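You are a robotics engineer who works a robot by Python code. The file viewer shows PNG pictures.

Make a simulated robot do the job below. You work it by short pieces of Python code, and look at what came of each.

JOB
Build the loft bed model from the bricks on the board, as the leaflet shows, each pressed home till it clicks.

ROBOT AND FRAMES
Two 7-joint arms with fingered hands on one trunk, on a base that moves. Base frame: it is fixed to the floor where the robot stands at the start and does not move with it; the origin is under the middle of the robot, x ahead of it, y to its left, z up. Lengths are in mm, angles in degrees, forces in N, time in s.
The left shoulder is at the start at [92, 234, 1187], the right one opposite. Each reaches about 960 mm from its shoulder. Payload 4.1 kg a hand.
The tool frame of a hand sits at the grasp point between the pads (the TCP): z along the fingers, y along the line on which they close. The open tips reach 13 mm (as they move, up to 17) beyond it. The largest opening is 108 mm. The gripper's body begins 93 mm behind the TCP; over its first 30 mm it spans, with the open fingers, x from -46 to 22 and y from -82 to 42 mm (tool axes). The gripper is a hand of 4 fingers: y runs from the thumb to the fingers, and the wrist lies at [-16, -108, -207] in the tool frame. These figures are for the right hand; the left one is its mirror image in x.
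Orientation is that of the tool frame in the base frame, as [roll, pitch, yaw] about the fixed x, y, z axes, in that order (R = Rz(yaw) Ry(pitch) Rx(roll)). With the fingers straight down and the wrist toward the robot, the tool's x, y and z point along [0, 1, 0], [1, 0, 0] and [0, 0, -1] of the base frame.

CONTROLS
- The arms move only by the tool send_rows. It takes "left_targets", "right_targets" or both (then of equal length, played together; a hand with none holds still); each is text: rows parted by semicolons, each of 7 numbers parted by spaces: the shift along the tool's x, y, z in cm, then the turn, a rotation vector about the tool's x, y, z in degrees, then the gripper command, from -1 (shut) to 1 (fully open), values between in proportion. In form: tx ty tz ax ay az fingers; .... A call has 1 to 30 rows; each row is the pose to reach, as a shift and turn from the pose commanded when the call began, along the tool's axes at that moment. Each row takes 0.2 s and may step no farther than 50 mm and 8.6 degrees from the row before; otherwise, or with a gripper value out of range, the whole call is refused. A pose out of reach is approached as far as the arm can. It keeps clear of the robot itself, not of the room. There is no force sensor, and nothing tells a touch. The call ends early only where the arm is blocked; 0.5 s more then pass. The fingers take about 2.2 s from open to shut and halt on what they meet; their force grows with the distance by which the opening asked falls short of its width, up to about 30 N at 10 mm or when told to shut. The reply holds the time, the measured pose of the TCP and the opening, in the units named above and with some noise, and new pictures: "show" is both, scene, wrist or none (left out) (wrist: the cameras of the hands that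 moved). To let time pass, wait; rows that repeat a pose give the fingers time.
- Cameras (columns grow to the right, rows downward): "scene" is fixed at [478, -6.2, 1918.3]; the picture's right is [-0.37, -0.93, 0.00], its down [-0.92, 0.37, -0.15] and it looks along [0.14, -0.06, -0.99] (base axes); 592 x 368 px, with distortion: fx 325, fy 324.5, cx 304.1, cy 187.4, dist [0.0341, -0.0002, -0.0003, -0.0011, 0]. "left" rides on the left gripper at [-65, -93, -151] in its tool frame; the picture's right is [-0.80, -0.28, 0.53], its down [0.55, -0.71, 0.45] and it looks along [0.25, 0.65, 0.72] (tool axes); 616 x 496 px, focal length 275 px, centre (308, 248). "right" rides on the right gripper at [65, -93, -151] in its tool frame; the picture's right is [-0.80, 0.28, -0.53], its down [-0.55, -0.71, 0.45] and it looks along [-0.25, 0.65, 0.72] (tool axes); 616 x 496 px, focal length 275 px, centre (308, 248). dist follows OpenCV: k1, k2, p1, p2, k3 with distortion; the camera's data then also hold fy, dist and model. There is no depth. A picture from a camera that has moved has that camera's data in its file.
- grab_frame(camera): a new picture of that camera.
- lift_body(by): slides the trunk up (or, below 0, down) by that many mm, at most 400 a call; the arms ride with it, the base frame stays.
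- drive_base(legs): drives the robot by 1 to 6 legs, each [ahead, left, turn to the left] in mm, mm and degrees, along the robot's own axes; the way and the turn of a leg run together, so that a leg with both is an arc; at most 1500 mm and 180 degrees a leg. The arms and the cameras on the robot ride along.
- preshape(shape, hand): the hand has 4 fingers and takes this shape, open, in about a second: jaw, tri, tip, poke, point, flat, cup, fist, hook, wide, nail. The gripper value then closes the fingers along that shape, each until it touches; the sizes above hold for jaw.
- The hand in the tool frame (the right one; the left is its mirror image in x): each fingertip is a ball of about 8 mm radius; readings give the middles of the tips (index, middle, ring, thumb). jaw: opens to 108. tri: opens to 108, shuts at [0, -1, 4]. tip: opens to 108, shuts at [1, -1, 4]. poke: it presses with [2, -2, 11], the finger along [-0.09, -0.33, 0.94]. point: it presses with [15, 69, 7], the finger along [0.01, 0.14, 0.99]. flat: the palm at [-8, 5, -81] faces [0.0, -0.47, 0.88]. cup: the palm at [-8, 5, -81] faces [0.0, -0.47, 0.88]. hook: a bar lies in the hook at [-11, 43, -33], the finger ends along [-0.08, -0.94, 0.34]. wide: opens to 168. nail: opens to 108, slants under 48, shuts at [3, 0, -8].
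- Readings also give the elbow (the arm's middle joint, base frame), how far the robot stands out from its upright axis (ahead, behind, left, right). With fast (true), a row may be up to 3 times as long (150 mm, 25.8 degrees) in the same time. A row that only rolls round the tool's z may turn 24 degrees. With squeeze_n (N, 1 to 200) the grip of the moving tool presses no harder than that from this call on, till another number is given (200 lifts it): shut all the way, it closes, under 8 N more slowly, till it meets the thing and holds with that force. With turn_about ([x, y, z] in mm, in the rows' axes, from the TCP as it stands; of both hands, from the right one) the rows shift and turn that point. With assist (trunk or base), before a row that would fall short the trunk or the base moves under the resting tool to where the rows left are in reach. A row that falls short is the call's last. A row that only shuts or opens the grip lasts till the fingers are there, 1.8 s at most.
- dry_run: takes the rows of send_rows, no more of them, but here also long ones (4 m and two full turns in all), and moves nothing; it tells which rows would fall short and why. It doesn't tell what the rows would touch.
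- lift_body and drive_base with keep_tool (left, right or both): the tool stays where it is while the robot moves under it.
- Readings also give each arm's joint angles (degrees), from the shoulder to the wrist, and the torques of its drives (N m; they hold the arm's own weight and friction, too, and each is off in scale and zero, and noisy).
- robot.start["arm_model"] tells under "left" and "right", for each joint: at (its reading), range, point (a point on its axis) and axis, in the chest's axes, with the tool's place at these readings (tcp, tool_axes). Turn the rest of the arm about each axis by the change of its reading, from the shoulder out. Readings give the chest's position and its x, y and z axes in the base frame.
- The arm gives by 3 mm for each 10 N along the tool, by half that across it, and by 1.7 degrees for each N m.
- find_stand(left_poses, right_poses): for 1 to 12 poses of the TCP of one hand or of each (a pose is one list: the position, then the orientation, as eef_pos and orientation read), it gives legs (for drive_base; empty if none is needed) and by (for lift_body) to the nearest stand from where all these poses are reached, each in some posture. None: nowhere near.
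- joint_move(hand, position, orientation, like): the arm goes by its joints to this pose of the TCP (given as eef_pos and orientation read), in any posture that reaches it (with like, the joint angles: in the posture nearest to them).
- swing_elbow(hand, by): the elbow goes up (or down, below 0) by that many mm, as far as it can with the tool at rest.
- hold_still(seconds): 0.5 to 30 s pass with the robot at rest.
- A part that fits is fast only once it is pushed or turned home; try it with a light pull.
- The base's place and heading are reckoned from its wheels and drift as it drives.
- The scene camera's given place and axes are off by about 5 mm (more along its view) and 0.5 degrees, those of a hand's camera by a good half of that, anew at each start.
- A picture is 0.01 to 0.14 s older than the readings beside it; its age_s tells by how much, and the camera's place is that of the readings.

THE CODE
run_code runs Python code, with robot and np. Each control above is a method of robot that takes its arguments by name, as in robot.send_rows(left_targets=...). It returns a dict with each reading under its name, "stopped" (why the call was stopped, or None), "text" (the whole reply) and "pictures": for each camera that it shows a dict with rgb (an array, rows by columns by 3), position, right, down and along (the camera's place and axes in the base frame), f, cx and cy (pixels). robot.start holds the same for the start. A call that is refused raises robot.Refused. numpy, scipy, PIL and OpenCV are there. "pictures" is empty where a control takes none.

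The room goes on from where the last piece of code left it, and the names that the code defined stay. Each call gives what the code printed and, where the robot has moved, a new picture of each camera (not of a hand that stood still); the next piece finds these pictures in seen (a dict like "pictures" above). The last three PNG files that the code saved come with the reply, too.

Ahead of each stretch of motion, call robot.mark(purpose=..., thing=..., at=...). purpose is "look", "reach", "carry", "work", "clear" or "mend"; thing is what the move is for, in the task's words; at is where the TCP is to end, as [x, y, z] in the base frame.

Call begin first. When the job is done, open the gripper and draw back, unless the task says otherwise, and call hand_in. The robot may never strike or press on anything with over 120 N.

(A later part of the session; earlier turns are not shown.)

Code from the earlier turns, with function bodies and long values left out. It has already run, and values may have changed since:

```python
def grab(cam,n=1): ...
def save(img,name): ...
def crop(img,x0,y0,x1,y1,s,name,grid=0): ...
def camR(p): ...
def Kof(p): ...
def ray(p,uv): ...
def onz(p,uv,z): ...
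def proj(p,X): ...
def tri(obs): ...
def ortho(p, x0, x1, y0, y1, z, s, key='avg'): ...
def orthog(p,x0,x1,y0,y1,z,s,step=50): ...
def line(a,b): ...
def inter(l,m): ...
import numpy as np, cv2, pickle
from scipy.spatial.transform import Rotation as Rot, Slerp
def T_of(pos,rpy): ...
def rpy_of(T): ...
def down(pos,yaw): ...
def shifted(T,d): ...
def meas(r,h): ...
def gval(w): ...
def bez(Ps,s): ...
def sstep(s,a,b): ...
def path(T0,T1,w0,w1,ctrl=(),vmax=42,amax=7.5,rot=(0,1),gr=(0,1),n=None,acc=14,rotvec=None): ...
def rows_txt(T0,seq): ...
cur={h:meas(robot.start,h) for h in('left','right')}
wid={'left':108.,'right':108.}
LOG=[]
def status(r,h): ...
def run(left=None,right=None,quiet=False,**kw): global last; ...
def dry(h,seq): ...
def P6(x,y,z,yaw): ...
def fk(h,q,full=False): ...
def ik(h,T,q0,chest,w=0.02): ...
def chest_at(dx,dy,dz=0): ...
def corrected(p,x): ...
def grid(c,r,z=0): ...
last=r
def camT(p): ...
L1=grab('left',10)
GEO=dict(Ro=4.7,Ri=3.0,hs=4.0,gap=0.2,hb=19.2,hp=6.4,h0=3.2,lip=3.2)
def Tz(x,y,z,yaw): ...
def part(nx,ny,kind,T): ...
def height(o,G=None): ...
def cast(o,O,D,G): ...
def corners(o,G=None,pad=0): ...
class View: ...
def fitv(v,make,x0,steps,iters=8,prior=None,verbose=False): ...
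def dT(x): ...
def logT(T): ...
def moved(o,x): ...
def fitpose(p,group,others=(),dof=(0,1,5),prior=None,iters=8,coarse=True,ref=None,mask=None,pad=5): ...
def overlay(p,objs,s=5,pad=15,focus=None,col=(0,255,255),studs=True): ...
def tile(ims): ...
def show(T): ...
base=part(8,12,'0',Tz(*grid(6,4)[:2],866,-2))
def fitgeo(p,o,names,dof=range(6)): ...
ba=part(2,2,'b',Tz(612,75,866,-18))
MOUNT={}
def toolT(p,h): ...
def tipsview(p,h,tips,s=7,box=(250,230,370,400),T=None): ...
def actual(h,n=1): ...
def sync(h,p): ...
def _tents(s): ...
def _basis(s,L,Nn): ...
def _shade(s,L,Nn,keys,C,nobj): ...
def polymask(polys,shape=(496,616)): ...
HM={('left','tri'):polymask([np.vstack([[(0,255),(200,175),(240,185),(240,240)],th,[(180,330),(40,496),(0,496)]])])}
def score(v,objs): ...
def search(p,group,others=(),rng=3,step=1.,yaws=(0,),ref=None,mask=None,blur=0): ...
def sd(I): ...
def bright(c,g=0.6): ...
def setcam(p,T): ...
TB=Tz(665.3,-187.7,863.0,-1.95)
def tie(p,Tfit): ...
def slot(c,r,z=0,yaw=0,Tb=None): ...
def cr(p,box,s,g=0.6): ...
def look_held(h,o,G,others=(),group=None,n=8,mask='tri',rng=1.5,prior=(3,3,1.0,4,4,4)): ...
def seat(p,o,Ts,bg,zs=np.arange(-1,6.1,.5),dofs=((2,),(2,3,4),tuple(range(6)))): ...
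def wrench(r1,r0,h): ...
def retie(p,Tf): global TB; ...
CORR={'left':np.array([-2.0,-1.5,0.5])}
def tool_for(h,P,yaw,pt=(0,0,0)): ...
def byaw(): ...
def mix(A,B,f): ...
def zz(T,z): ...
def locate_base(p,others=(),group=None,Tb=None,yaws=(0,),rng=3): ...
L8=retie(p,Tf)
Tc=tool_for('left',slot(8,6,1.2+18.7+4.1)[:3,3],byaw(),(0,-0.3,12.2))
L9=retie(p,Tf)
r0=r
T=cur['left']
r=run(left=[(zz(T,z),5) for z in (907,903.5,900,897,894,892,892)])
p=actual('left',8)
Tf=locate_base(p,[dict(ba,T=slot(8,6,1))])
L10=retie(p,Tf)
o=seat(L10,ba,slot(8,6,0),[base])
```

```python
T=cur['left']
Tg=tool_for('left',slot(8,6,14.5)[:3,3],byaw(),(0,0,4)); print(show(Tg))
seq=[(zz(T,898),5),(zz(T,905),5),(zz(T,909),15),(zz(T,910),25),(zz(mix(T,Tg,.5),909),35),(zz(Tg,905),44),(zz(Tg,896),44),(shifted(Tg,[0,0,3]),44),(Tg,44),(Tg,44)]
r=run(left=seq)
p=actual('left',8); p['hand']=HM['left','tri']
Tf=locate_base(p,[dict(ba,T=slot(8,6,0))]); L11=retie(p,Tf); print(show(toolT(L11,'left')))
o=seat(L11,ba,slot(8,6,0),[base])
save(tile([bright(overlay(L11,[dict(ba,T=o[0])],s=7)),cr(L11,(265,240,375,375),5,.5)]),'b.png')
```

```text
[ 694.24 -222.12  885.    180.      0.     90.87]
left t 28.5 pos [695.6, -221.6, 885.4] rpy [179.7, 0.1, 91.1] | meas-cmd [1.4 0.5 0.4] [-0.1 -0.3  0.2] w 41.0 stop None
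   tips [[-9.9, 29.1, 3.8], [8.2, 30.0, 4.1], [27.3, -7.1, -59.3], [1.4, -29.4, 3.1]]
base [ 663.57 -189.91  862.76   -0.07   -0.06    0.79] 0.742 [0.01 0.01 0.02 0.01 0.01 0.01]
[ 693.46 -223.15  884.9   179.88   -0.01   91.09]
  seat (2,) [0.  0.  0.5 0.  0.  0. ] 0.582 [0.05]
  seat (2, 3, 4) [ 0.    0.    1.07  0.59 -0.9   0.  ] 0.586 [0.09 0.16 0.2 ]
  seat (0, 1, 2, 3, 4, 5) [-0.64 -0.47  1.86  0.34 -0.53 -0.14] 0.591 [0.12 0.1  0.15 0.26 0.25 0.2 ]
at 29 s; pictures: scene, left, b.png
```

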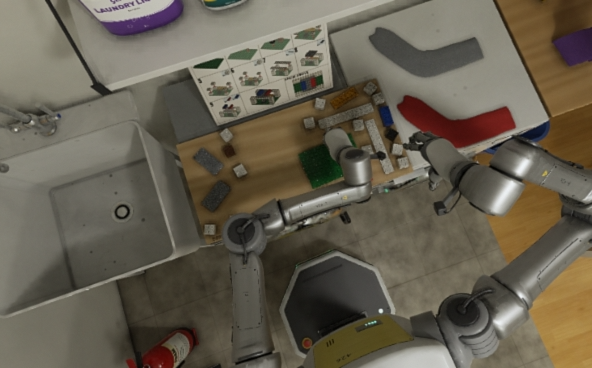

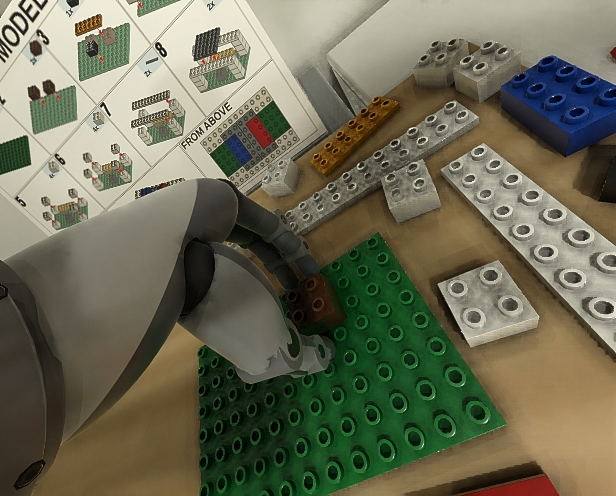

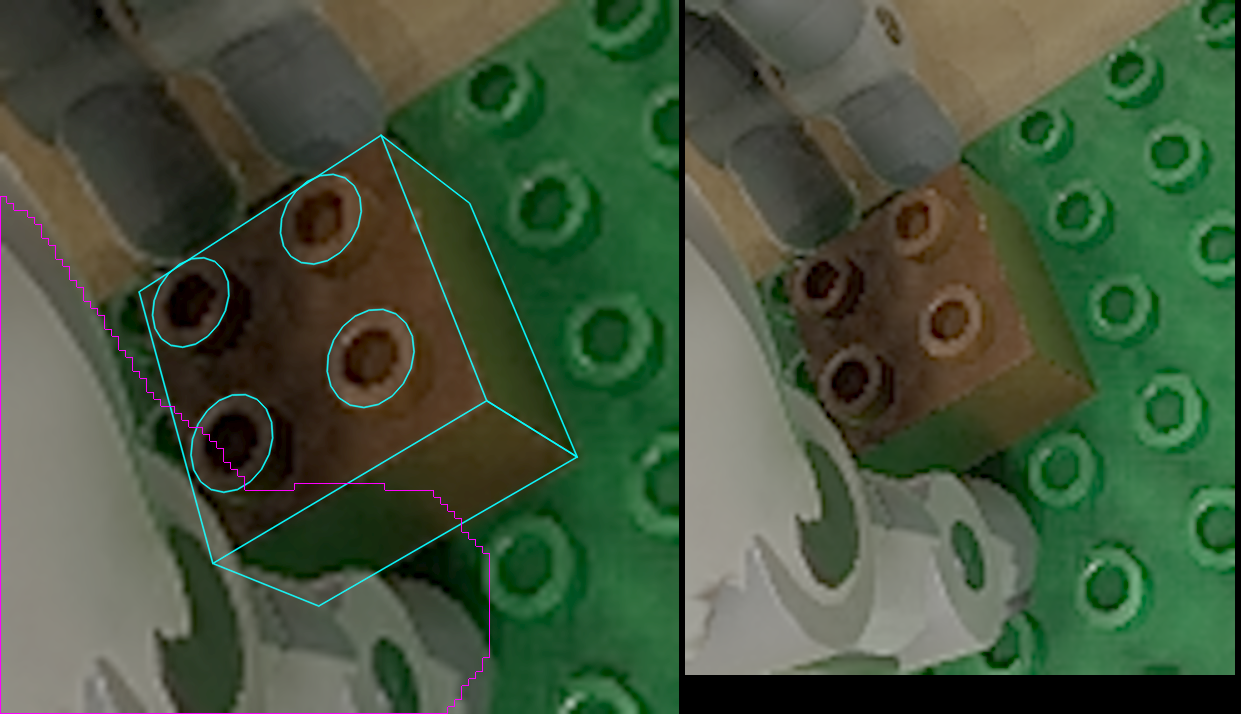

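```python
T=cur['left']
r=run(left=[(T,18)],squeeze_n=10); r0=r
r=run(left=[(shifted(T,[0,0,2.5]),18),(shifted(T,[0,0,5]),18)]); print(wrench(r,r0,'left'))
p=actual('left',8); p['hand']=HM['left','tri']
T0=TB@dT([0,0,1.2,-.3,-1,0])
Tf=locate_base(p,[dict(ba,T=slot(8,6,2.5))],Tb=T0); L12=tie(p,Tf); print(show(toolT(p,'left')),show(toolT(L12,'left')))
o=seat(L12,ba,slot(8,6,0),[base])
save(tile([bright(overlay(L12,[dict(ba,T=o[0])],s=7)),cr(L12,(265,240,375,375),5,.5)]),'b.png')
```

```text
left t 29.6 pos [695.3, -221.8, 885.7] rpy [179.8, 0.1, 91.1] | meas-cmd [1.1 0.3 0.7] [-0.1 -0.2  0.2] w 27.2 stop None
   tips [[-9.0, 20.4, 4.6], [9.1, 22.5, 3.0], [27.1, -7.1, -63.9], [-0.3, -16.4, 1.5]]
left t 30.5 pos [695.0, -221.0, 890.6] rpy [179.8, 0.1, 91.2] | meas-cmd [0.8 1.1 0.6] [-0.1 -0.2  0.3] w 25.3 stop None
   tips [[-9.0, 20.4, 4.6], [9.0, 22.0, 3.2], [27.0, -4.1, -71.5], [0.5, -16.0, 1.6]]
[-1.9  0.4  0.6]
base [ 666.96 -189.04  863.17   -0.13   -0.15    0.52] 0.76 [0.01 0.01 0.02 0.01 0.01 0.01]
[ 694.86 -222.98  890.52  179.87    0.18   91.12] [ 691.7  -223.78  890.19 -179.99    0.05   91.38]
  seat (2,) [0.   0.   0.46 0.   0.   0.  ] 0.411 [0.08]
  seat (2, 3, 4) [ 0.    0.    0.46 -0.05 -0.05  0.  ] 0.405 [0.14 0.23 0.29]
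  seat (0, 1, 2, 3, 4, 5) [-0.07 -0.16  0.58 -0.42 -0.01 -0.69] 0.419 [0.18 0.14 0.22 0.37 0.37 0.3 ]
at 31 s; pictures: scene, left, b.png
```

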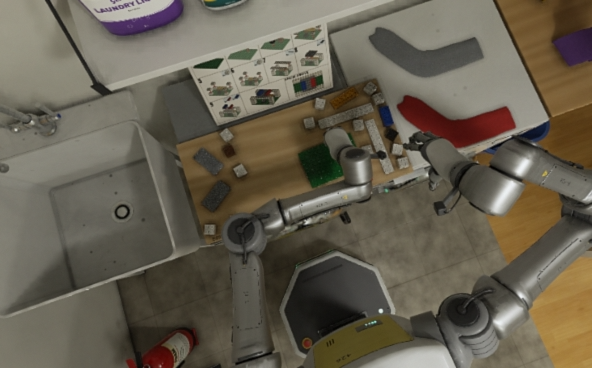

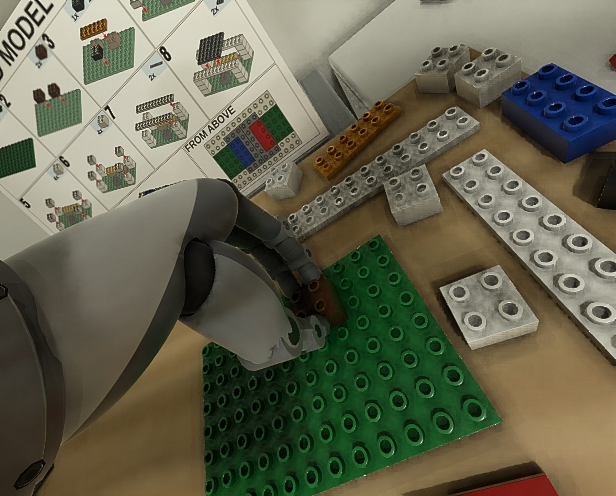

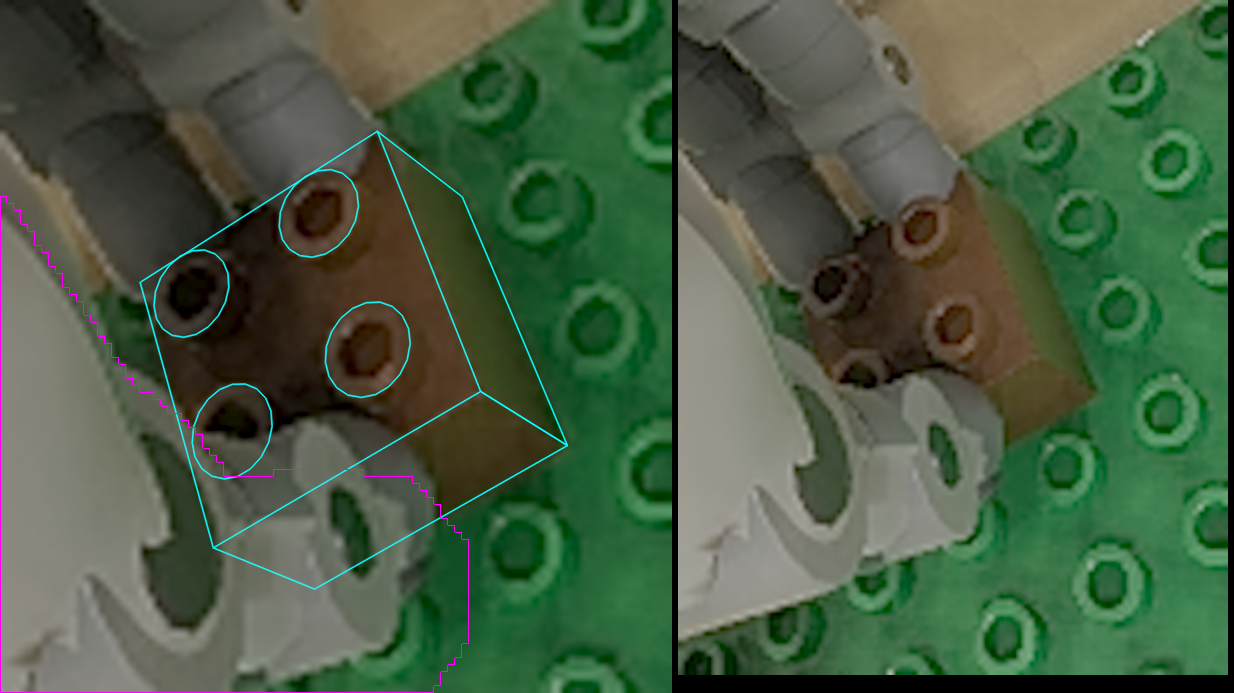

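```python
GEO.update(hb=19.2,h0=4.5); ZB=862.5
def retie(p,Tf):
    global TB
    TB=Tz(Tf[0,3],Tf[1,3],ZB,rpy_of(Tf)[2]); base['T']=TB
    return tie(p,Tf)
TB=Tz(Tf[0,3],Tf[1,3],ZB,0.52); base['T']=TB
BUILT=[(part(2,2,'b',None),(8,6,0,0))]
def built(): return [dict(o,T=slot(*s)) for o,s in BUILT]
def fuse(p):
    "average the two noisy pose readings (camera data and TCP reading)"
    h=p['h']; T=mix(toolT(p,h),p['meas'],0.5); return setcam(p,T@MOUNT[h])
cur['left']=toolT(fuse(p),'left')
T=cur['left']
Th=tool_for('left',[817,113,ZB+12.7+36],-87,(0,0,4))
robot.mark(purpose='reach',thing='second brown brick',at=[817,112,879])
seq=[(T,34),(shifted(T,[0,0,3]),42)]
seq+=path(seq[-1][0],Th,42,50,ctrl=[T[:3,3]+[0,0,80],Th[:3,3]+[0,0,50]],rot=(0.05,0.95),gr=(0,.5))
print(len(seq)); dry('left',seq)
r=run(left=seq)
p=fuse(actual('left',8)); print(show(toolT(p,'left')))
bb=part(2,2,'b',Tz(817,113,ZB,3)); bb['T']=search(p,[bb],rng=5,step=1.25,yaws=(-4,0,4))
T,I,e=fitpose(p,[bb],coarse=False); bb['T']=T; print(show(T),e)
save(bright(overlay(p,[bb],s=6,pad=50)),'a.png'); L13=p
```

```text
19
every row is in reach
left fingertips at the last pose, as now bent (base frame): [[807.0, 93.0, 909.0], [825.0, 93.0, 910.0], [842.0, 121.0, 984.0], [815.0, 130.0, 911.0]]
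left t 35.2 pos [817.3, 114.7, 910.7] rpy [-180.0, 0.2, 3.0] | meas-cmd [ 2.4  0.3 -4. ] [-0.   0.2 -0. ] w 49.1 stop None
   tips [[-11.0, 32.3, 4.4], [10.2, 32.1, 3.9], [26.7, -8.0, -60.0], [2.7, -32.0, 3.8]]
[ 816.51  114.66  910.89 -179.99    0.19    3.04]
[822.59 111.69 862.5    0.     0.     2.4 ] 0.6959958599269214
at 35 s; pictures: scene, left, a.png
```

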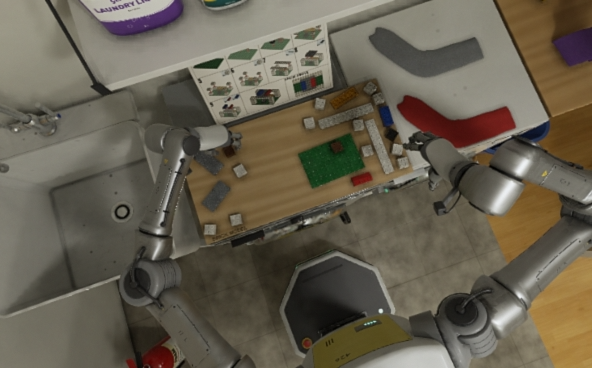

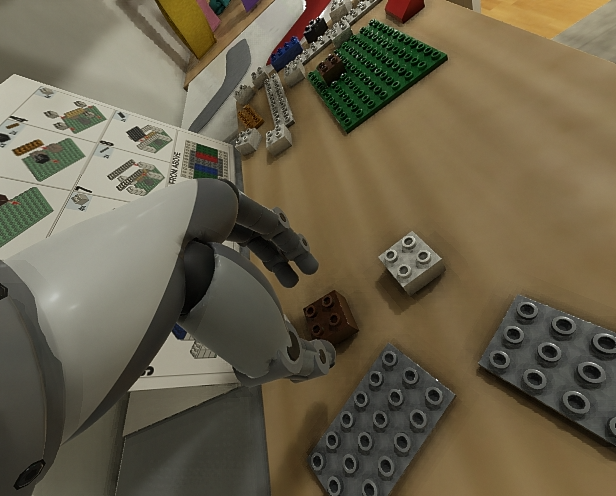

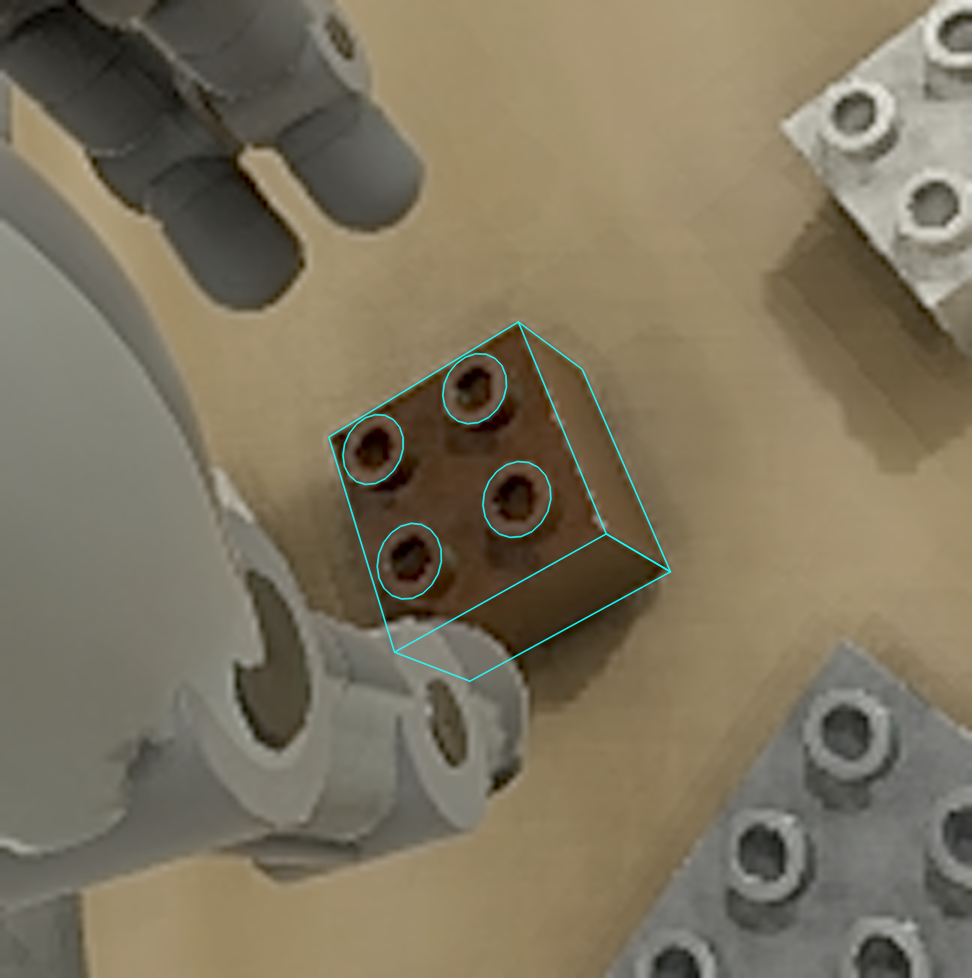

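```python
def fitloose(p,o,others=(),rng=5,yaws=(-4,0,4),dof=(0,1,5),step=1.25):
    o=dict(o); o['T']=search(p,[o],others,rng=rng,step=step,yaws=yaws); T,I,e=fitpose(p,[o],others,coarse=False,dof=dof); o['T']=T; print('  loose',show(T),round(e,2),sd(I)); return o
w2=fitloose(L13,part(2,2,'b',Tz(748,103,ZB,9)))
g1=fitloose(L13,part(6,3,'p',Tz(821,192,ZB,28)),rng=7,yaws=(-2,0,2),step=1.75)
g2=fitloose(L13,part(6,3,'p',Tz(701,206,ZB,-57)),rng=7,yaws=(-2,0,2),step=1.75)
fitgeo(L13,g1,['hp','hs','gap'],dof=(0,1,2,5)); fitgeo(L13,g2,['hp','hs','gap'],dof=(0,1,2,5)); fitgeo(L13,w2,['hb','hs','gap'],dof=(0,1,2,5))
save(bright(overlay(L13,[g1,g2,w2],s=3,pad=10)),'a.png')
Tf13=locate_base(L13,built(),rng=6)
print('L1:'); 
w2a=fitloose(L1,w2); bba=fitloose(L1,bb); g1a=fitloose(L1,g1,yaws=(0,))
```

```text
loose [748.29 101.98 862.5    0.     0.     9.53] 0.86 [0.02 0.02 0.08]
  loose [818.34 188.01 862.5    0.     0.    28.98] 0.77 [0.01 0.01 0.02]
  loose [701.01 203.15 862.5    0.     0.   -57.62] 0.8 [0.01 0.01 0.02]
[819.07 187.8  860.76   0.     0.    28.91] {'hp': (np.float64(5.99), np.float64(0.07)), 'hs': (np.float64(4.15), np.float64(0.06)), 'gap': (np.float64(0.65), np.float64(0.03))} 0.826
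[700.77 202.98 861.39   0.     0.   -57.6 ] {'hp': (np.float64(6.26), np.float64(0.09)), 'hs': (np.float64(3.95), np.float64(0.08)), 'gap': (np.float64(0.61), np.float64(0.04))} 0.816
[748.31 101.33 861.32   0.     0.     9.54] {'hb': (np.float64(19.28), np.float64(0.08)), 'hs': (np.float64(4.05), np.float64(0.05)), 'gap': (np.float64(0.6), np.float64(0.04))} 0.866
base [ 669.16 -192.06  862.53   -0.02    0.08    0.4 ] 0.717 [0.03 0.04 0.03 0.01 0.02 0.02]
L1:
  loose [744.31 104.57 862.5    0.     0.    10.18] 0.76 [0.08 0.08 0.33]
  loose [819.25 114.08 862.5    0.     0.     2.02] 0.77 [0.11 0.09 0.38]
  loose [814.87 190.89 862.5    0.     0.    28.72] 0.6 [0.07 0.07 0.12]
at 35 s; pictures: a.png
```

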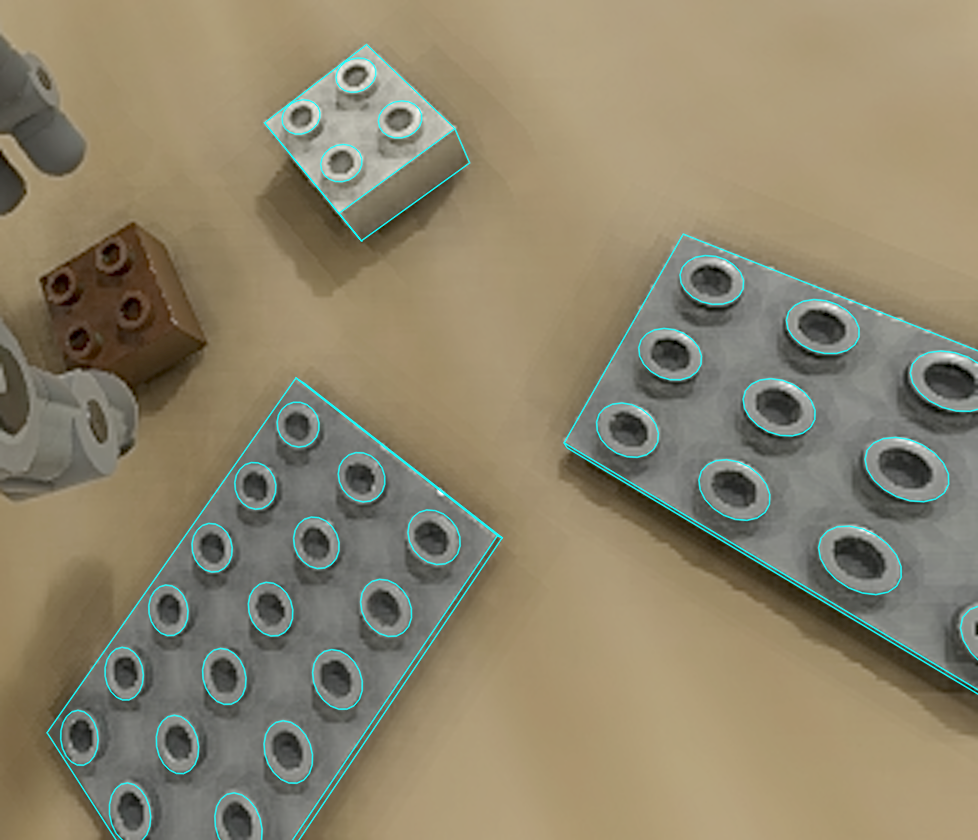

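```python
GEO.update(gap=0.65,h0=5.0); ZB=862.0; TB=zz(TB,ZB); base['T']=TB
CORR['left']=np.array([-3.0,-0.5,0.5])
bb=fitloose(L13,dict(bb,T=zz(bb['T'],861.5)),rng=1,yaws=(0,),step=1)
def near_yaw(y,ref,m=90): return y+m*np.round((ref-y)/m)
def grasp(h,p,o,yaw_ref,w_open,w_close,depth=12.5,off=(0,0),squeeze=15,m=90):
    sync(h,p); yaw=near_yaw(rpy_of(o['T'])[2],yaw_ref,m)
    Tg=tool_for(h,o['T'][:3,3]+[0,0,depth],yaw,(off[0],off[1],4))
    T=cur[h]; seq=path(T,Tg,wid[h],w_open,ctrl=[zz(Tg,(T[2,3]*2+Tg[2,3])/3)[:3,3]],vmax=14,acc=8,rot=(0,.6),gr=(0,.4))
    return run(**{h:seq+[(Tg,w_close)]},squeeze_n=squeeze)
r=grasp('left',L13,bb,-87,46,14)
p=fuse(actual('left',8)); p['hand']=HM['left','tri']; print(show(toolT(p,'left')))
b2=fitloose(p,bb,rng=3,step=1,yaws=(-2,0,2)); b3=fitloose(p,b2,rng=0,yaws=(0,),dof=range(6))
for b in (b2,b3): print('in tool',show(np.linalg.inv(toolT(p,'left'))@b['T']))
save(bright(overlay(p,[b3],s=7,pad=25)),'a.png'); L14=p
```

```text
loose [823.03 111.23 861.5    0.     0.     2.41] 0.7 [0.03 0.03 0.13]
left t 37.6 pos [819.5, 110.8, 880.4] rpy [-180.0, 0.2, 2.4] | meas-cmd [-0.5 -0.8  2.9] [-0.   0.2 -0. ] w 22.2 stop None
   tips [[-10.4, 16.5, 3.9], [8.7, 17.7, 3.7], [26.9, -6.4, -64.4], [0.4, -18.9, 2.9]]
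[818.95 111.62 881.06 179.98   0.16   2.46]
  loose [822.59 110.73 861.5    0.     0.     0.16] 0.57 [0.04 0.05 0.18]
  loose [822.76 110.94 860.87   1.73   0.2    0.61] 0.59 [0.09 0.12 0.16 0.27 0.22 0.18]
in tool [   3.65    1.05   19.55 -179.98    0.16    2.3 ]
in tool [   3.84    0.84   20.18 -178.25   -0.04    1.85]
at 38 s; pictures: scene, left, a.png
```

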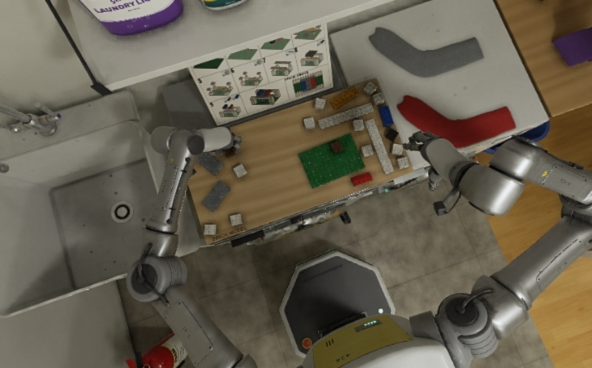

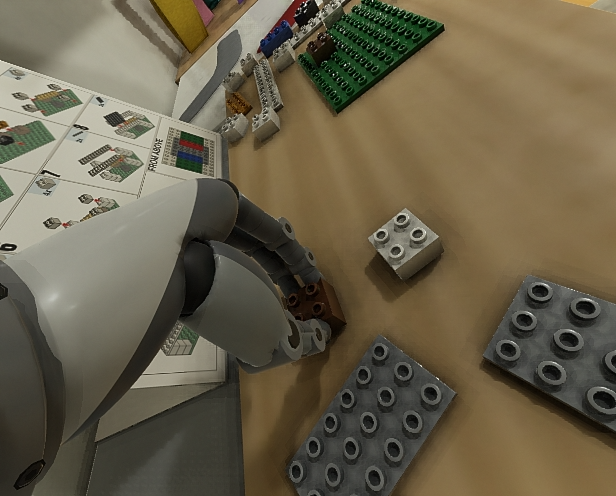

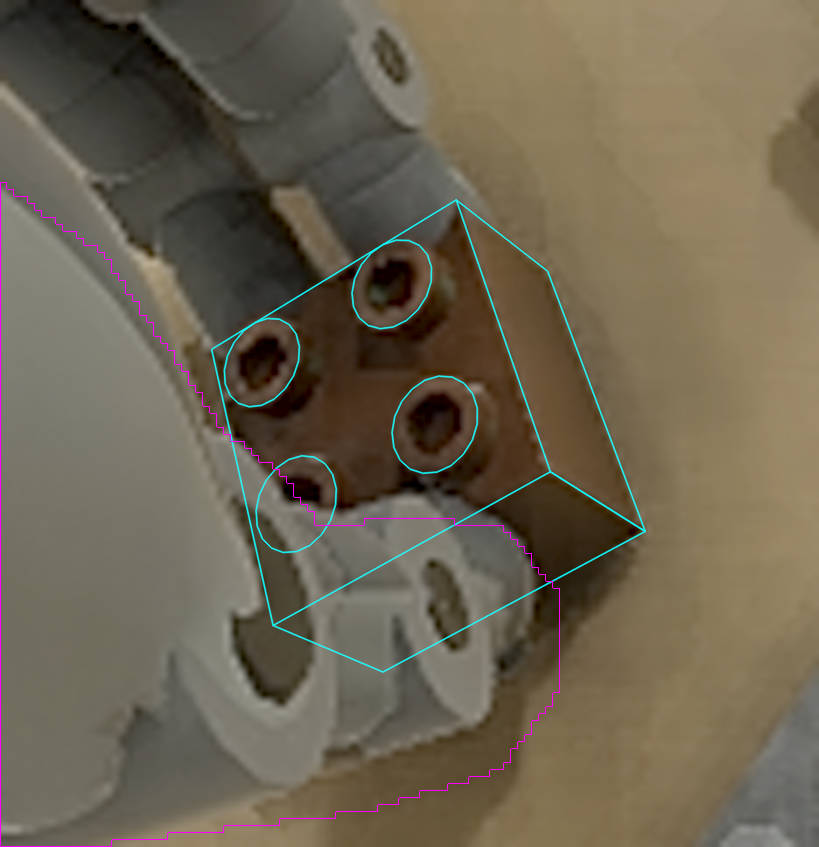

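```python
th=np.array([(0,180),(140,280),(255,460),(320,500),(350,500),(420,480),(480,492),(530,535),(550,600),(545,680),(500,740),(400,800),(0,860)])/7+[L14 and 0,0]
uv=np.vstack([proj(L14,corners(b3)[:,:3])]); o_=np.maximum(uv.min(0)-25,0).astype(int); print(o_)
HM['left','tri']=np.maximum(HM['left','tri'],polymask([th+o_])); L14['hand']=HM['left','tri']
raw={h:cur[h].copy() for h in cur}
def run(left=None,right=None,quiet=False,**kw):
    global last
    seqs={h:list(s) for h,s in (('left',left),('right',right)) if s}
    N=max(len(s) for s in seqs.values())
    for s in seqs.values(): s+= [s[-1]]*(N-len(s))
    for i in range(0,N,30):
        a={h+'_targets':rows_txt(cur[h],s[i:i+30]) for h,s in seqs.items()}
        r=robot.send_rows(**a,**kw); last=r
        for h,s in seqs.items():
            E=s[i:i+30][-1][0].copy(); raw[h]=raw[h]@np.linalg.inv(cur[h])@E; cur[h]=E; wid[h]=s[i:i+30][-1][1]
        LOG.append(({h:(cur[h].copy(),wid[h],raw[h].copy()) for h in seqs},{k:v for k,v in r.items() if k!='pictures'}))
        if r['stopped']: print('STOPPED',r['text']); break
    if not quiet:
        for h in seqs: status(r,h)
    return r
def status(r,h):
    M=meas(r,h); d=M[:3,3]-cur[h][:3,3]; a=Rot.from_matrix(M[:3,:3]@cur[h][:3,:3].T).as_rotvec(degrees=True)
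    print(h,'t',r['clock'],r[h+'_eef_pos'],r[h+'_orientation'],'m-cmd',d.round(1),a.round(1),'m-raw',(M[:3,3]-raw[h][:3,3]).round(1),'chest z',r['chest position'][2],'w',r[h+'_grip_width'],'tips',[r[h+'_fingertips'][i] for i in (0,1,3)],r['stopped'] or '')
def look_held(h,o,G,n=8,mask='tri',rng=1.5,prior=(3,3,1.0,4,4,4),brng=3):
    p=fuse(actual(h,n)); p['hand']=HM[h,mask]
    ob=dict(o,T=toolT(p,h)@G)
    Tf=locate_base(p,[ob],built(),rng=brng); pt=retie(p,Tf); Tt=toolT(pt,h)
    ob=dict(o,T=Tt@G); bg=[base]+built()
    T0=search(pt,[ob],bg,rng=rng,step=0.75)
    T,I,e=fitpose(pt,[dict(o,T=T0)],bg,dof=range(6),coarse=False,iters=12,prior=prior)
    Gn=np.linalg.inv(Tt)@T
    print('tool',show(Tt),'tool-cmd',(Tt[:3,3]-cur[h][:3,3]).round(2)); print('part',round(e,2),sd(I),'in tool',show(Gn))
    return pt,T,Gn
b3=fitloose(L14,b2,rng=0,yaws=(0,),dof=(0,1,2,5))
G=np.linalg.inv(toolT(L14,'left'))@b3['T']@Tz(0,0,0,-90); print(show(G))
cur['left']=mix(cur['left'],toolT(L14,'left'),0.5)
Th=slot(4,6,13)@np.linalg.inv(G); print(show(Th))
robot.mark(purpose='carry',thing='second brown brick',at=list((slot(4,6,0)@np.linalg.inv(G))[:3,3]))
seq=path(cur['left'],Th,14,14,ctrl=[cur['left'][:3,3]+[0,0,95],Th[:3,3]+[0,0,70]],rot=(0.1,0.9),acc=12)
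r=run(left=seq)
L15,T,G2=look_held('left',bb,G,rng=2.25); print('err',logT(np.linalg.inv(slot(4,6,0))@T))
save(bright(overlay(L15,[dict(bb,T=T)]+built(),s=7,pad=15)),'a.png')
```

```text
[255 248]
  loose [822.95 110.15 860.59   0.     0.     0.26] 0.63 [0.07 0.09 0.14 0.16]
[   3.99    1.64   20.45 -179.84   -0.02   92.21]
[ 697.22 -160.76  900.46  179.98    0.16   92.73]
left t 41.7 [694.5, -162.4, 901.1] [179.8, 0.2, 92.5] m-cmd [-2.7 -1.6  0.6] [-0.  -0.2 -0.2] m-raw [-3.1 -1.7  2.6] chest z 1166.9 w 19.4 tips [[-10.4, 16.5, 3.9], [8.7, 17.7, 3.7], [0.9, -18.4, 3.2]] 
base [ 664.81 -187.59  862.82   -0.     -0.05    0.32] 0.746 [0.01 0.01 0.01 0.01 0.01 0.  ]
tool [ 693.91 -161.86  900.45  179.88    0.21   92.53] tool-cmd [-3.31 -1.1  -0.01]
part 0.48 [0.18 0.12 0.21 0.32 0.36 0.27] in tool [   4.86    1.73   21.12 -178.56   -2.4    92.03]
err [-1.17 -1.58 12.32  1.23  2.27  0.15]
at 42 s; pictures: scene, left, a.png
```

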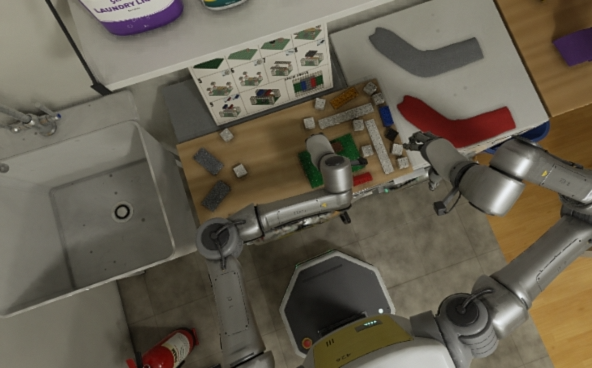

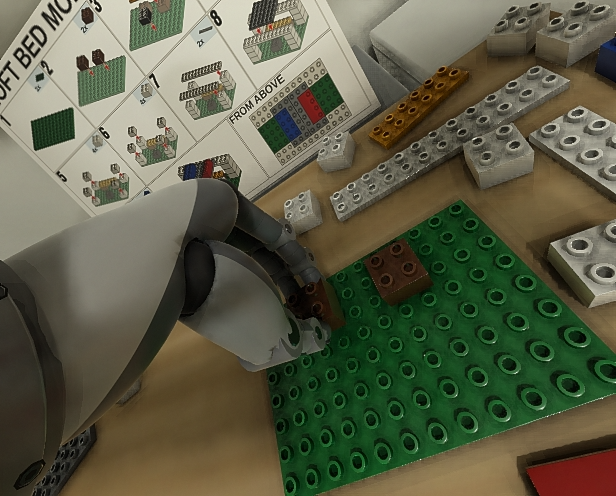

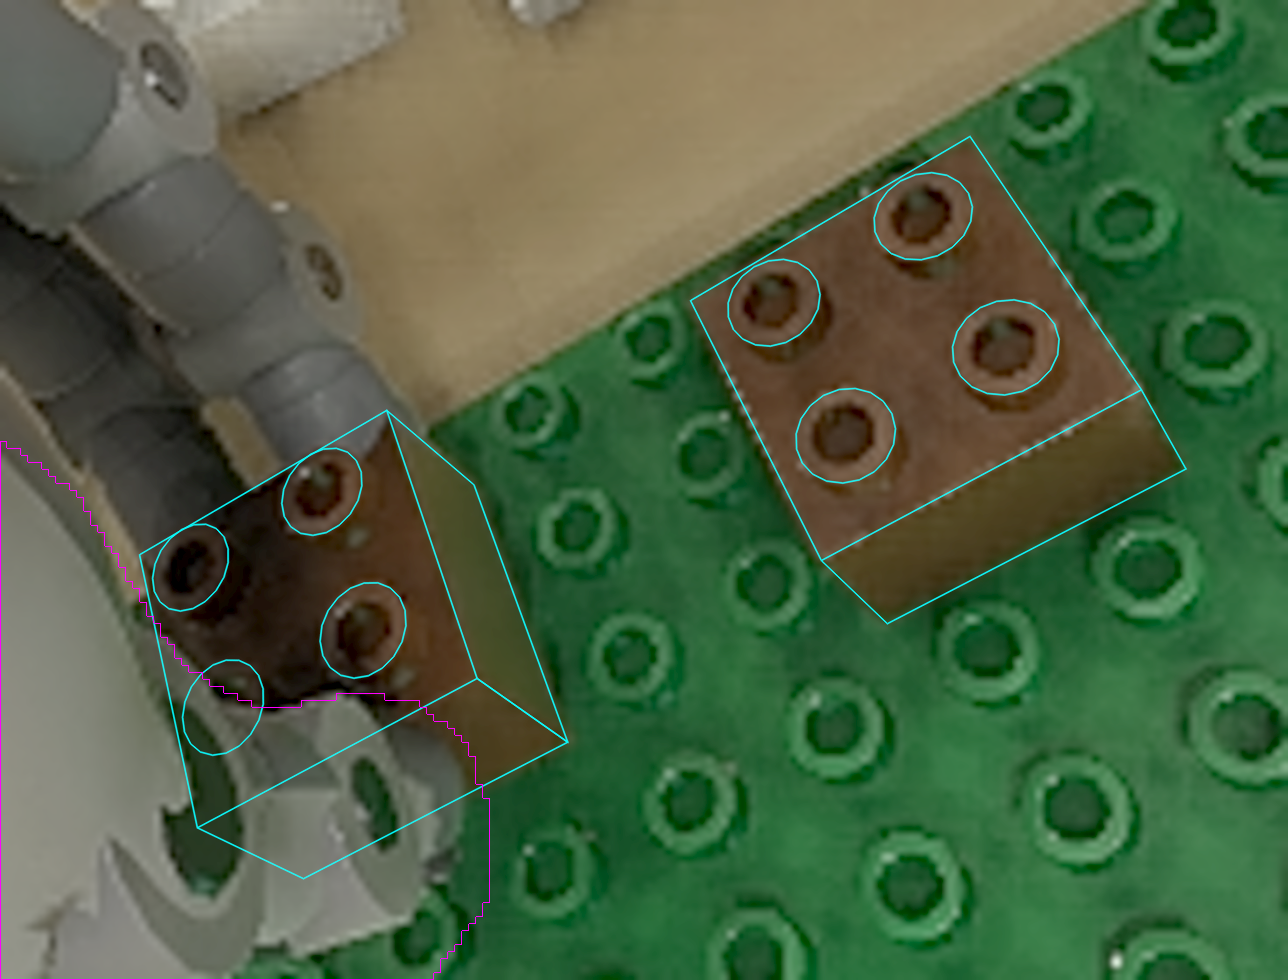

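```python
G=G@dT(logT(np.linalg.inv(G)@G2)*0.75)
sync('left',L15)
r=run(left=path(cur['left'],slot(4,6,6)@np.linalg.inv(G),14,14,vmax=4,acc=4))
L16,T,G2=look_held('left',bb,G,brng=1.5); print('err',logT(np.linalg.inv(slot(4,6,0))@T), 'errG',logT(np.linalg.inv(slot(4,6,0))@toolT(L16,'left')@G))
```

```text
left t 42.8 [697.0, -158.6, 894.3] [178.2, 0.8, 92.6] m-cmd [2.5 1.1 0.3] [ 0.4 -0.   0.2] m-raw [-1.1 -0.   2.3] chest z 1166.9 w 19.4 tips [[-10.4, 16.5, 3.9], [8.7, 17.7, 3.7], [0.9, -18.4, 3.2]] 
base [ 665.82 -187.71  862.6    -0.04   -0.11    0.36] 0.747 [0.01 0.   0.01 0.01 0.01 0.  ]
tool [ 696.06 -158.87  893.44  178.41    0.75   92.6 ] tool-cmd [ 1.6   0.84 -0.55]
part 0.48 [0.16 0.13 0.19 0.31 0.34 0.26] in tool [   5.14    1.55   20.75 -177.53   -2.39   91.54]
err [0.36 1.59 5.67 1.75 0.79 0.68] errG [0.54 1.11 5.48 0.43 0.19 0.16]
at 43 s; pictures: scene, left
```

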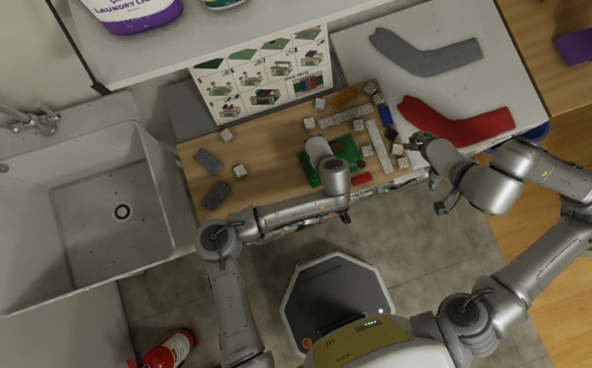

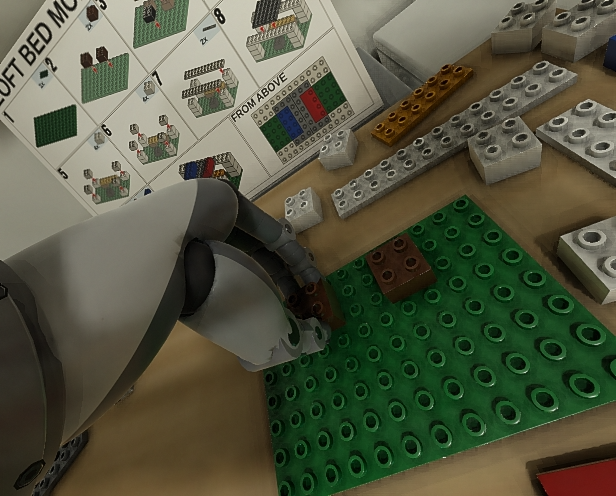

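```python
G=G@dT(logT(np.linalg.inv(G)@G2)*0.5)
def engage(h,pt,G,S,z_end=0.3,gain=0.8):
    sync(h,pt); T=cur[h]; w=wid[h]
    Tg=S@Tz(0,0,z_end,0)@np.linalg.inv(G); Tg=zz(mix(T,Tg,gain),Tg[2,3]); z=T[2,3]; dz=z-Tg[2,3]
    return run(**{h:[(zz(Tg,z-0.12*dz),w),(zz(Tg,z-0.4*dz),w),(zz(Tg,z-0.75*dz),w),(Tg,w)]})
def look_seat(h,o,s,mask='tri',n=8,dofs=((2,),(2,3,4)),z=1):
    p=fuse(actual(h,n)); p['hand']=HM[h,mask] if isinstance(mask,str) else mask
    Tf=locate_base(p,[dict(o,T=slot(*s)@Tz(0,0,z,0))],built(),rng=1.5); pt=retie(p,Tf); print('tool',show(toolT(pt,h)))
    return pt,seat(pt,o,slot(*s),[base]+built(),dofs=dofs)
r0=last; r=engage('left',L16,G,slot(4,6,0)); print(wrench(r,r0,'left'))
L17,Ts=look_seat('left',bb,(4,6,0,0),dofs=((2,),(2,3,4),tuple(range(6))))
save(bright(overlay(L17,[dict(bb,T=Ts[1])],s=6,pad=20)),'a.png')
```

```text
left t 44.1 [693.9, -159.4, 891.0] [177.7, 2.1, 92.0] m-cmd [-1.6  0.2  2.8] [-0.4 -0.4 -0.2] m-raw [-3.7 -0.1  4.2] chest z 1166.9 w 18.7 tips [[-10.4, 16.5, 3.9], [9.5, 17.0, 3.9], [1.2, -18.8, 2.3]] 
[ 0.5 -0.1 -3.3]
base [ 664.9  -187.92  862.86   -0.04   -0.11    0.32] 0.754 [0.01 0.   0.01 0.01 0.01 0.  ]
tool [ 694.47 -159.6   889.8   177.87    2.05   92.01]
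  seat (2,) [0.  0.  2.6 0.  0.  0. ] 0.428 [0.08]
  seat (2, 3, 4) [ 0.    0.    3.05 -0.3  -1.63  0.  ] 0.484 [0.11 0.19 0.25]
  seat (0, 1, 2, 3, 4, 5) [-0.7  -0.03  3.59  0.24 -0.72  0.66] 0.501 [0.16 0.12 0.2  0.29 0.34 0.25]
at 44 s; pictures: scene, left, a.png
```

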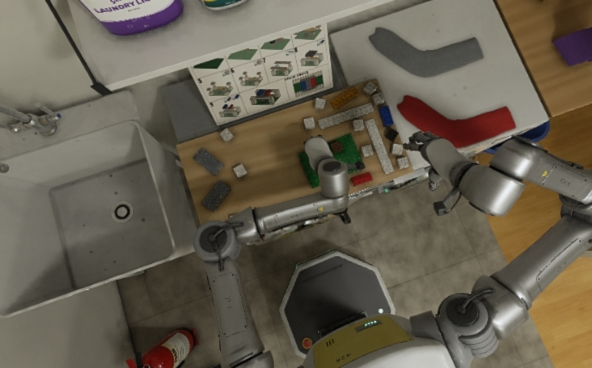

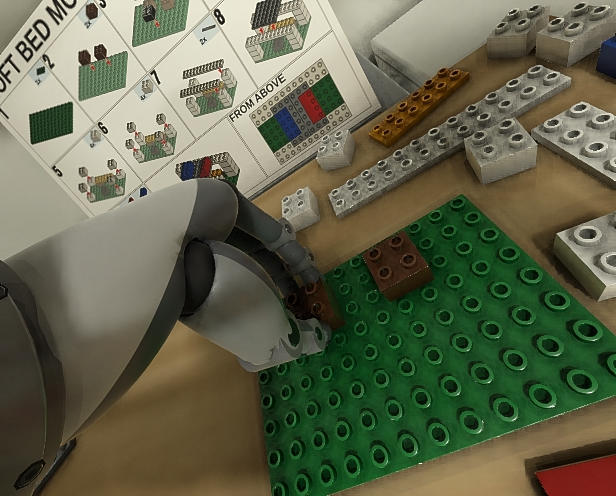

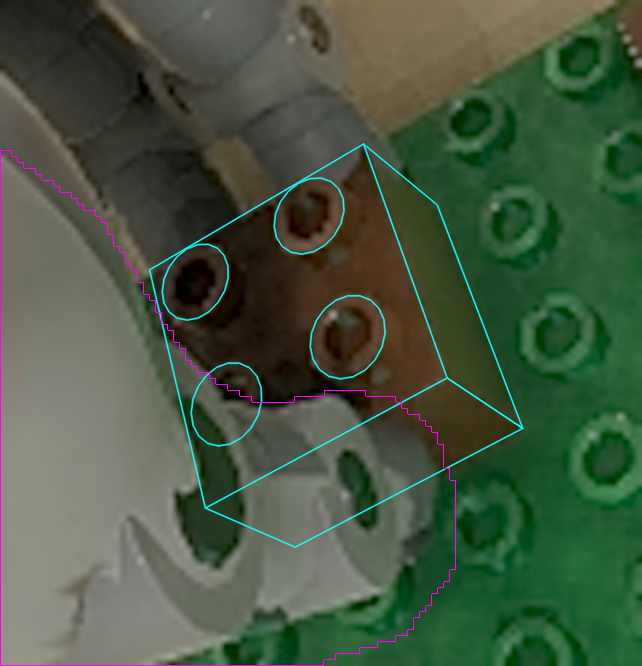

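```python
def press_pose(h,top,yaw,dy=-1.0,dx=0): return tool_for(h,top,yaw,(dx,dy,11.5))
def release_to_press(h,Ta,Tc,wo=42,wp=6,pre=()):
    zc=Tc[2,3]; z0=Ta[2,3]
    return list(pre)+[(zz(Ta,z0-1),30),(zz(Ta,z0),wo),(zz(Ta,z0+4),wo),(zz(mix(Ta,Tc,.4),(z0+zc)/2+4),wo),(zz(mix(Ta,Tc,.8),zc+4),wo-8),(zz(Tc,zc+7),24),(zz(Tc,zc+8),14),(zz(Tc,zc+7),wp),(zz(Tc,zc+5),wp)]
Ta=toolT(L17,'left'); Tcm=cur['left']
Tc=press_pose('left',slot(4,6,1+19.2+4.1)[:3,3],byaw())
robot.mark(purpose='work',thing='second brown brick',at=list(Tc[:3,3]))
pre=[(shifted(Tcm,[0.4,0,-1.5]),14),(shifted(Tcm,[0.4,0,-2.5]),14)]
r=run(left=release_to_press('left',shifted(Tcm,[0.4,0,0]),Tc,pre=pre)); r0=r
L18,Ts=look_seat('left',bb,(4,6,0,0),mask='press',dofs=((2,),(2,3,4),tuple(range(6))))
save(bright(overlay(L18,[dict(bb,T=Ts[2])],s=6,pad=20)),'a.png')
```

```text
left t 46.8 [698.1, -159.5, 907.6] [179.8, 0.3, 90.2] m-cmd [ 0.9 -0.8  0.3] [-0.3 -0.2 -0.1] m-raw [-1.2 -1.2  1.7] chest z 1167.0 w 9.1 tips [[-8.6, 10.1, 4.0], [9.2, 11.6, 4.5], [0.4, -11.6, 2.2]] 
base [ 665.89 -187.86  861.24   -0.     -0.19    0.34] 0.755 [0.01 0.01 0.01 0.01 0.01 0.  ]
tool [ 697.4  -159.61  907.73  179.98    0.37   90.13]
  seat (2,) [-0.    0.   -0.82  0.    0.   -0.  ] 0.419 [0.2]
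  seat (2, 3, 4) [-0.    0.    0.94  1.94 -1.3  -0.  ] 0.44 [0.3  0.39 0.51]
  seat (0, 1, 2, 3, 4, 5) [-0.11 -0.52  1.58 -0.16 -3.18  4.17] 0.493 [0.2  0.2  0.34 0.54 0.48 0.43]
at 47 s; pictures: scene, left, a.png
```

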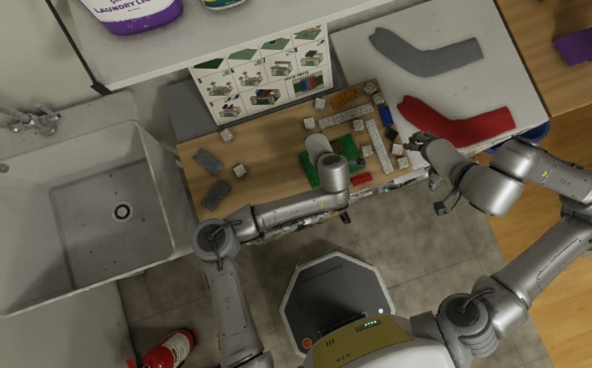

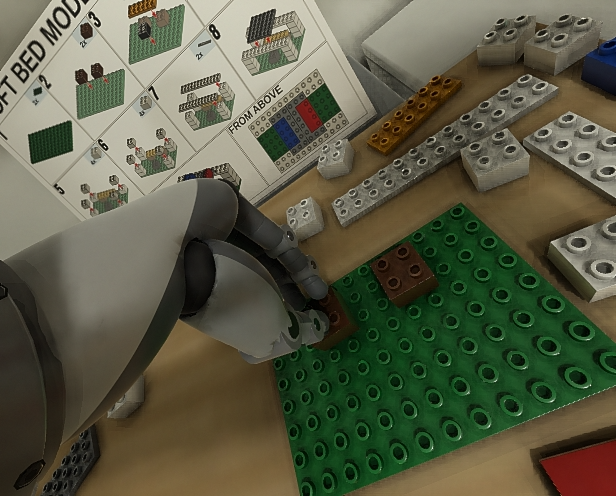

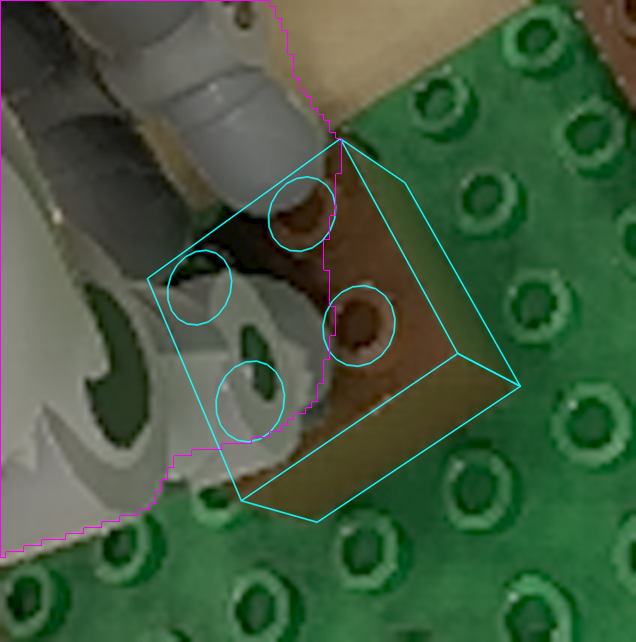

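```python
def press_rows(T,ztop,F=28,w=6):
    "ztop: stud tops of the seated part; returns rows down to about F newtons"
    ze=ztop+11.0-F*0.37; z0=T[2,3]; n=max(int(np.ceil((z0-ze)/3.4)),2)
    return [(zz(T,z),w) for z in np.linspace(z0,ze,n+1)[1:]]+[(zz(T,ze),w)]
T=cur['left']; ztop=slot(4,6,19.2+4.1)[2,3]
r=run(left=press_rows(T,ztop,28,6)); print(wrench(r,r0,'left'))
L19,Ts=look_seat('left',bb,(4,6,0,0),mask='press',dofs=((2,),(2,3,4),tuple(range(6))))
save(bright(overlay(L19,[dict(bb,T=slot(4,6,0))],s=6,pad=20)),'a.png')
```

```text
left t 48.5 [697.5, -158.7, 900.6] [179.8, 0.5, 90.1] m-cmd [0.3 0.  9.7] [-0.5 -0.2 -0.2] m-raw [-1.8 -0.3 11.1] chest z 1167.8 w 8.3 tips [[-9.6, 8.1, 3.1], [9.1, 8.0, 3.7], [-2.0, -5.5, 1.6]] 
[  5.1  -2.9 -19.7]
base [ 664.66 -187.12  862.09   -0.31   -0.92    0.92] 0.043 [0.04 0.04 0.08 0.06 0.09 0.04]
tool [ 696.84 -158.94  899.62 -179.28    0.27   90.09]
  seat (2,) [0.  0.  2.8 0.  0.  0. ] 0.122 [0.3]
  seat (2, 3, 4) [ 0.    0.    3.78  0.35 -1.36  0.  ] 0.127 [0.52 0.59 0.93]
  seat (0, 1, 2, 3, 4, 5) [ 0.34 -0.29  5.41 -0.31 -4.66  4.12] 0.203 [0.28 0.29 0.49 0.77 0.82 0.6 ]
at 48 s; pictures: scene, left, a.png
```

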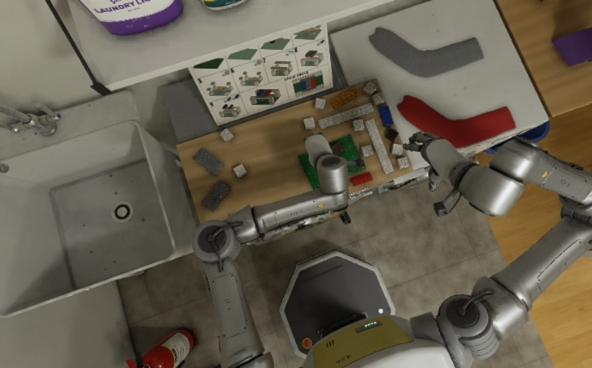

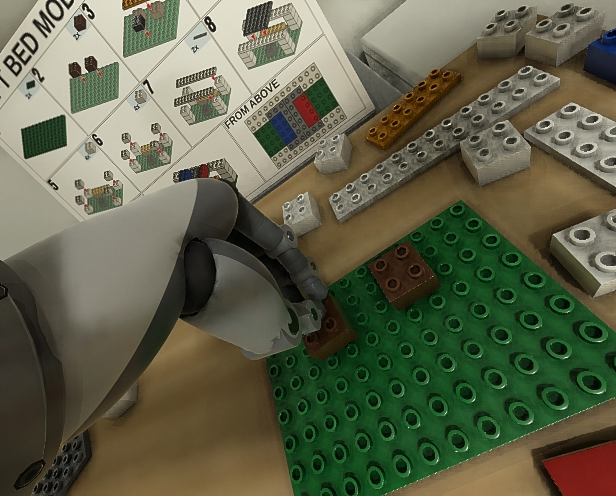

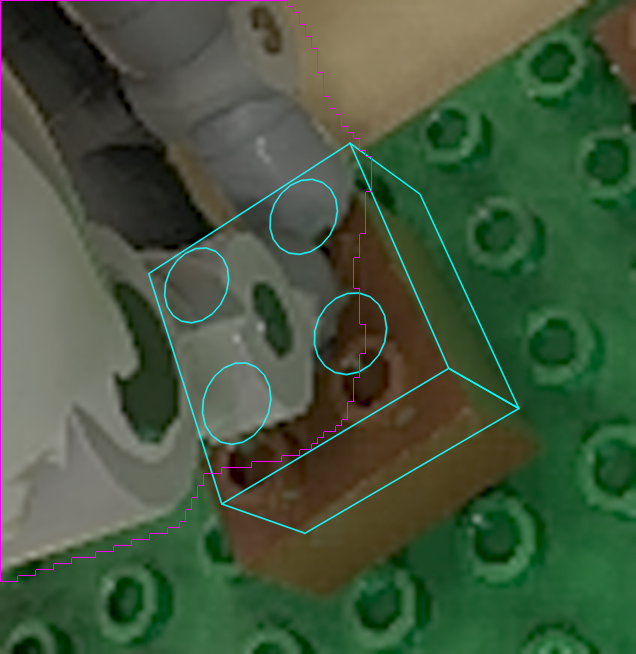

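```python
p=fuse(actual('left',8)); p['hand']=HM['left','press']
Tf=locate_base(p,[],built(),Tb=Tz(659,-187.8,ZB,0.3),rng=6,yaws=(-2,0,2)); L19=retie(p,Tf); print(show(toolT(L19,'left')))
Ts=seat(L19,bb,slot(4,6,0),[base]+built())
save(tile([bright(overlay(L19,[dict(bb,T=slot(4,6,0))],s=6,pad=20)),cr(L19,(265,250,375,375),5,.5)]),'a.png')
```

```text
base [ 659.8  -187.31  862.14    0.02   -0.      1.5 ] 0.724 [0.01 0.01 0.01 0.01 0.01 0.  ]
[ 696.23 -158.74  899.92  179.8     0.57   90.08]
  seat (2,) [ 0.    0.   -0.52  0.    0.   -0.  ] 0.305 [0.27]
  seat (2, 3, 4) [ 0.    0.    1.26 -0.73 -4.59 -0.  ] 0.445 [0.24 0.34 0.36]
  seat (0, 1, 2, 3, 4, 5) [-2.88 -0.37  4.24  0.36 -2.03  4.24] 0.637 [0.11 0.12 0.2  0.32 0.28 0.25]
at 48 s; pictures: a.png
```

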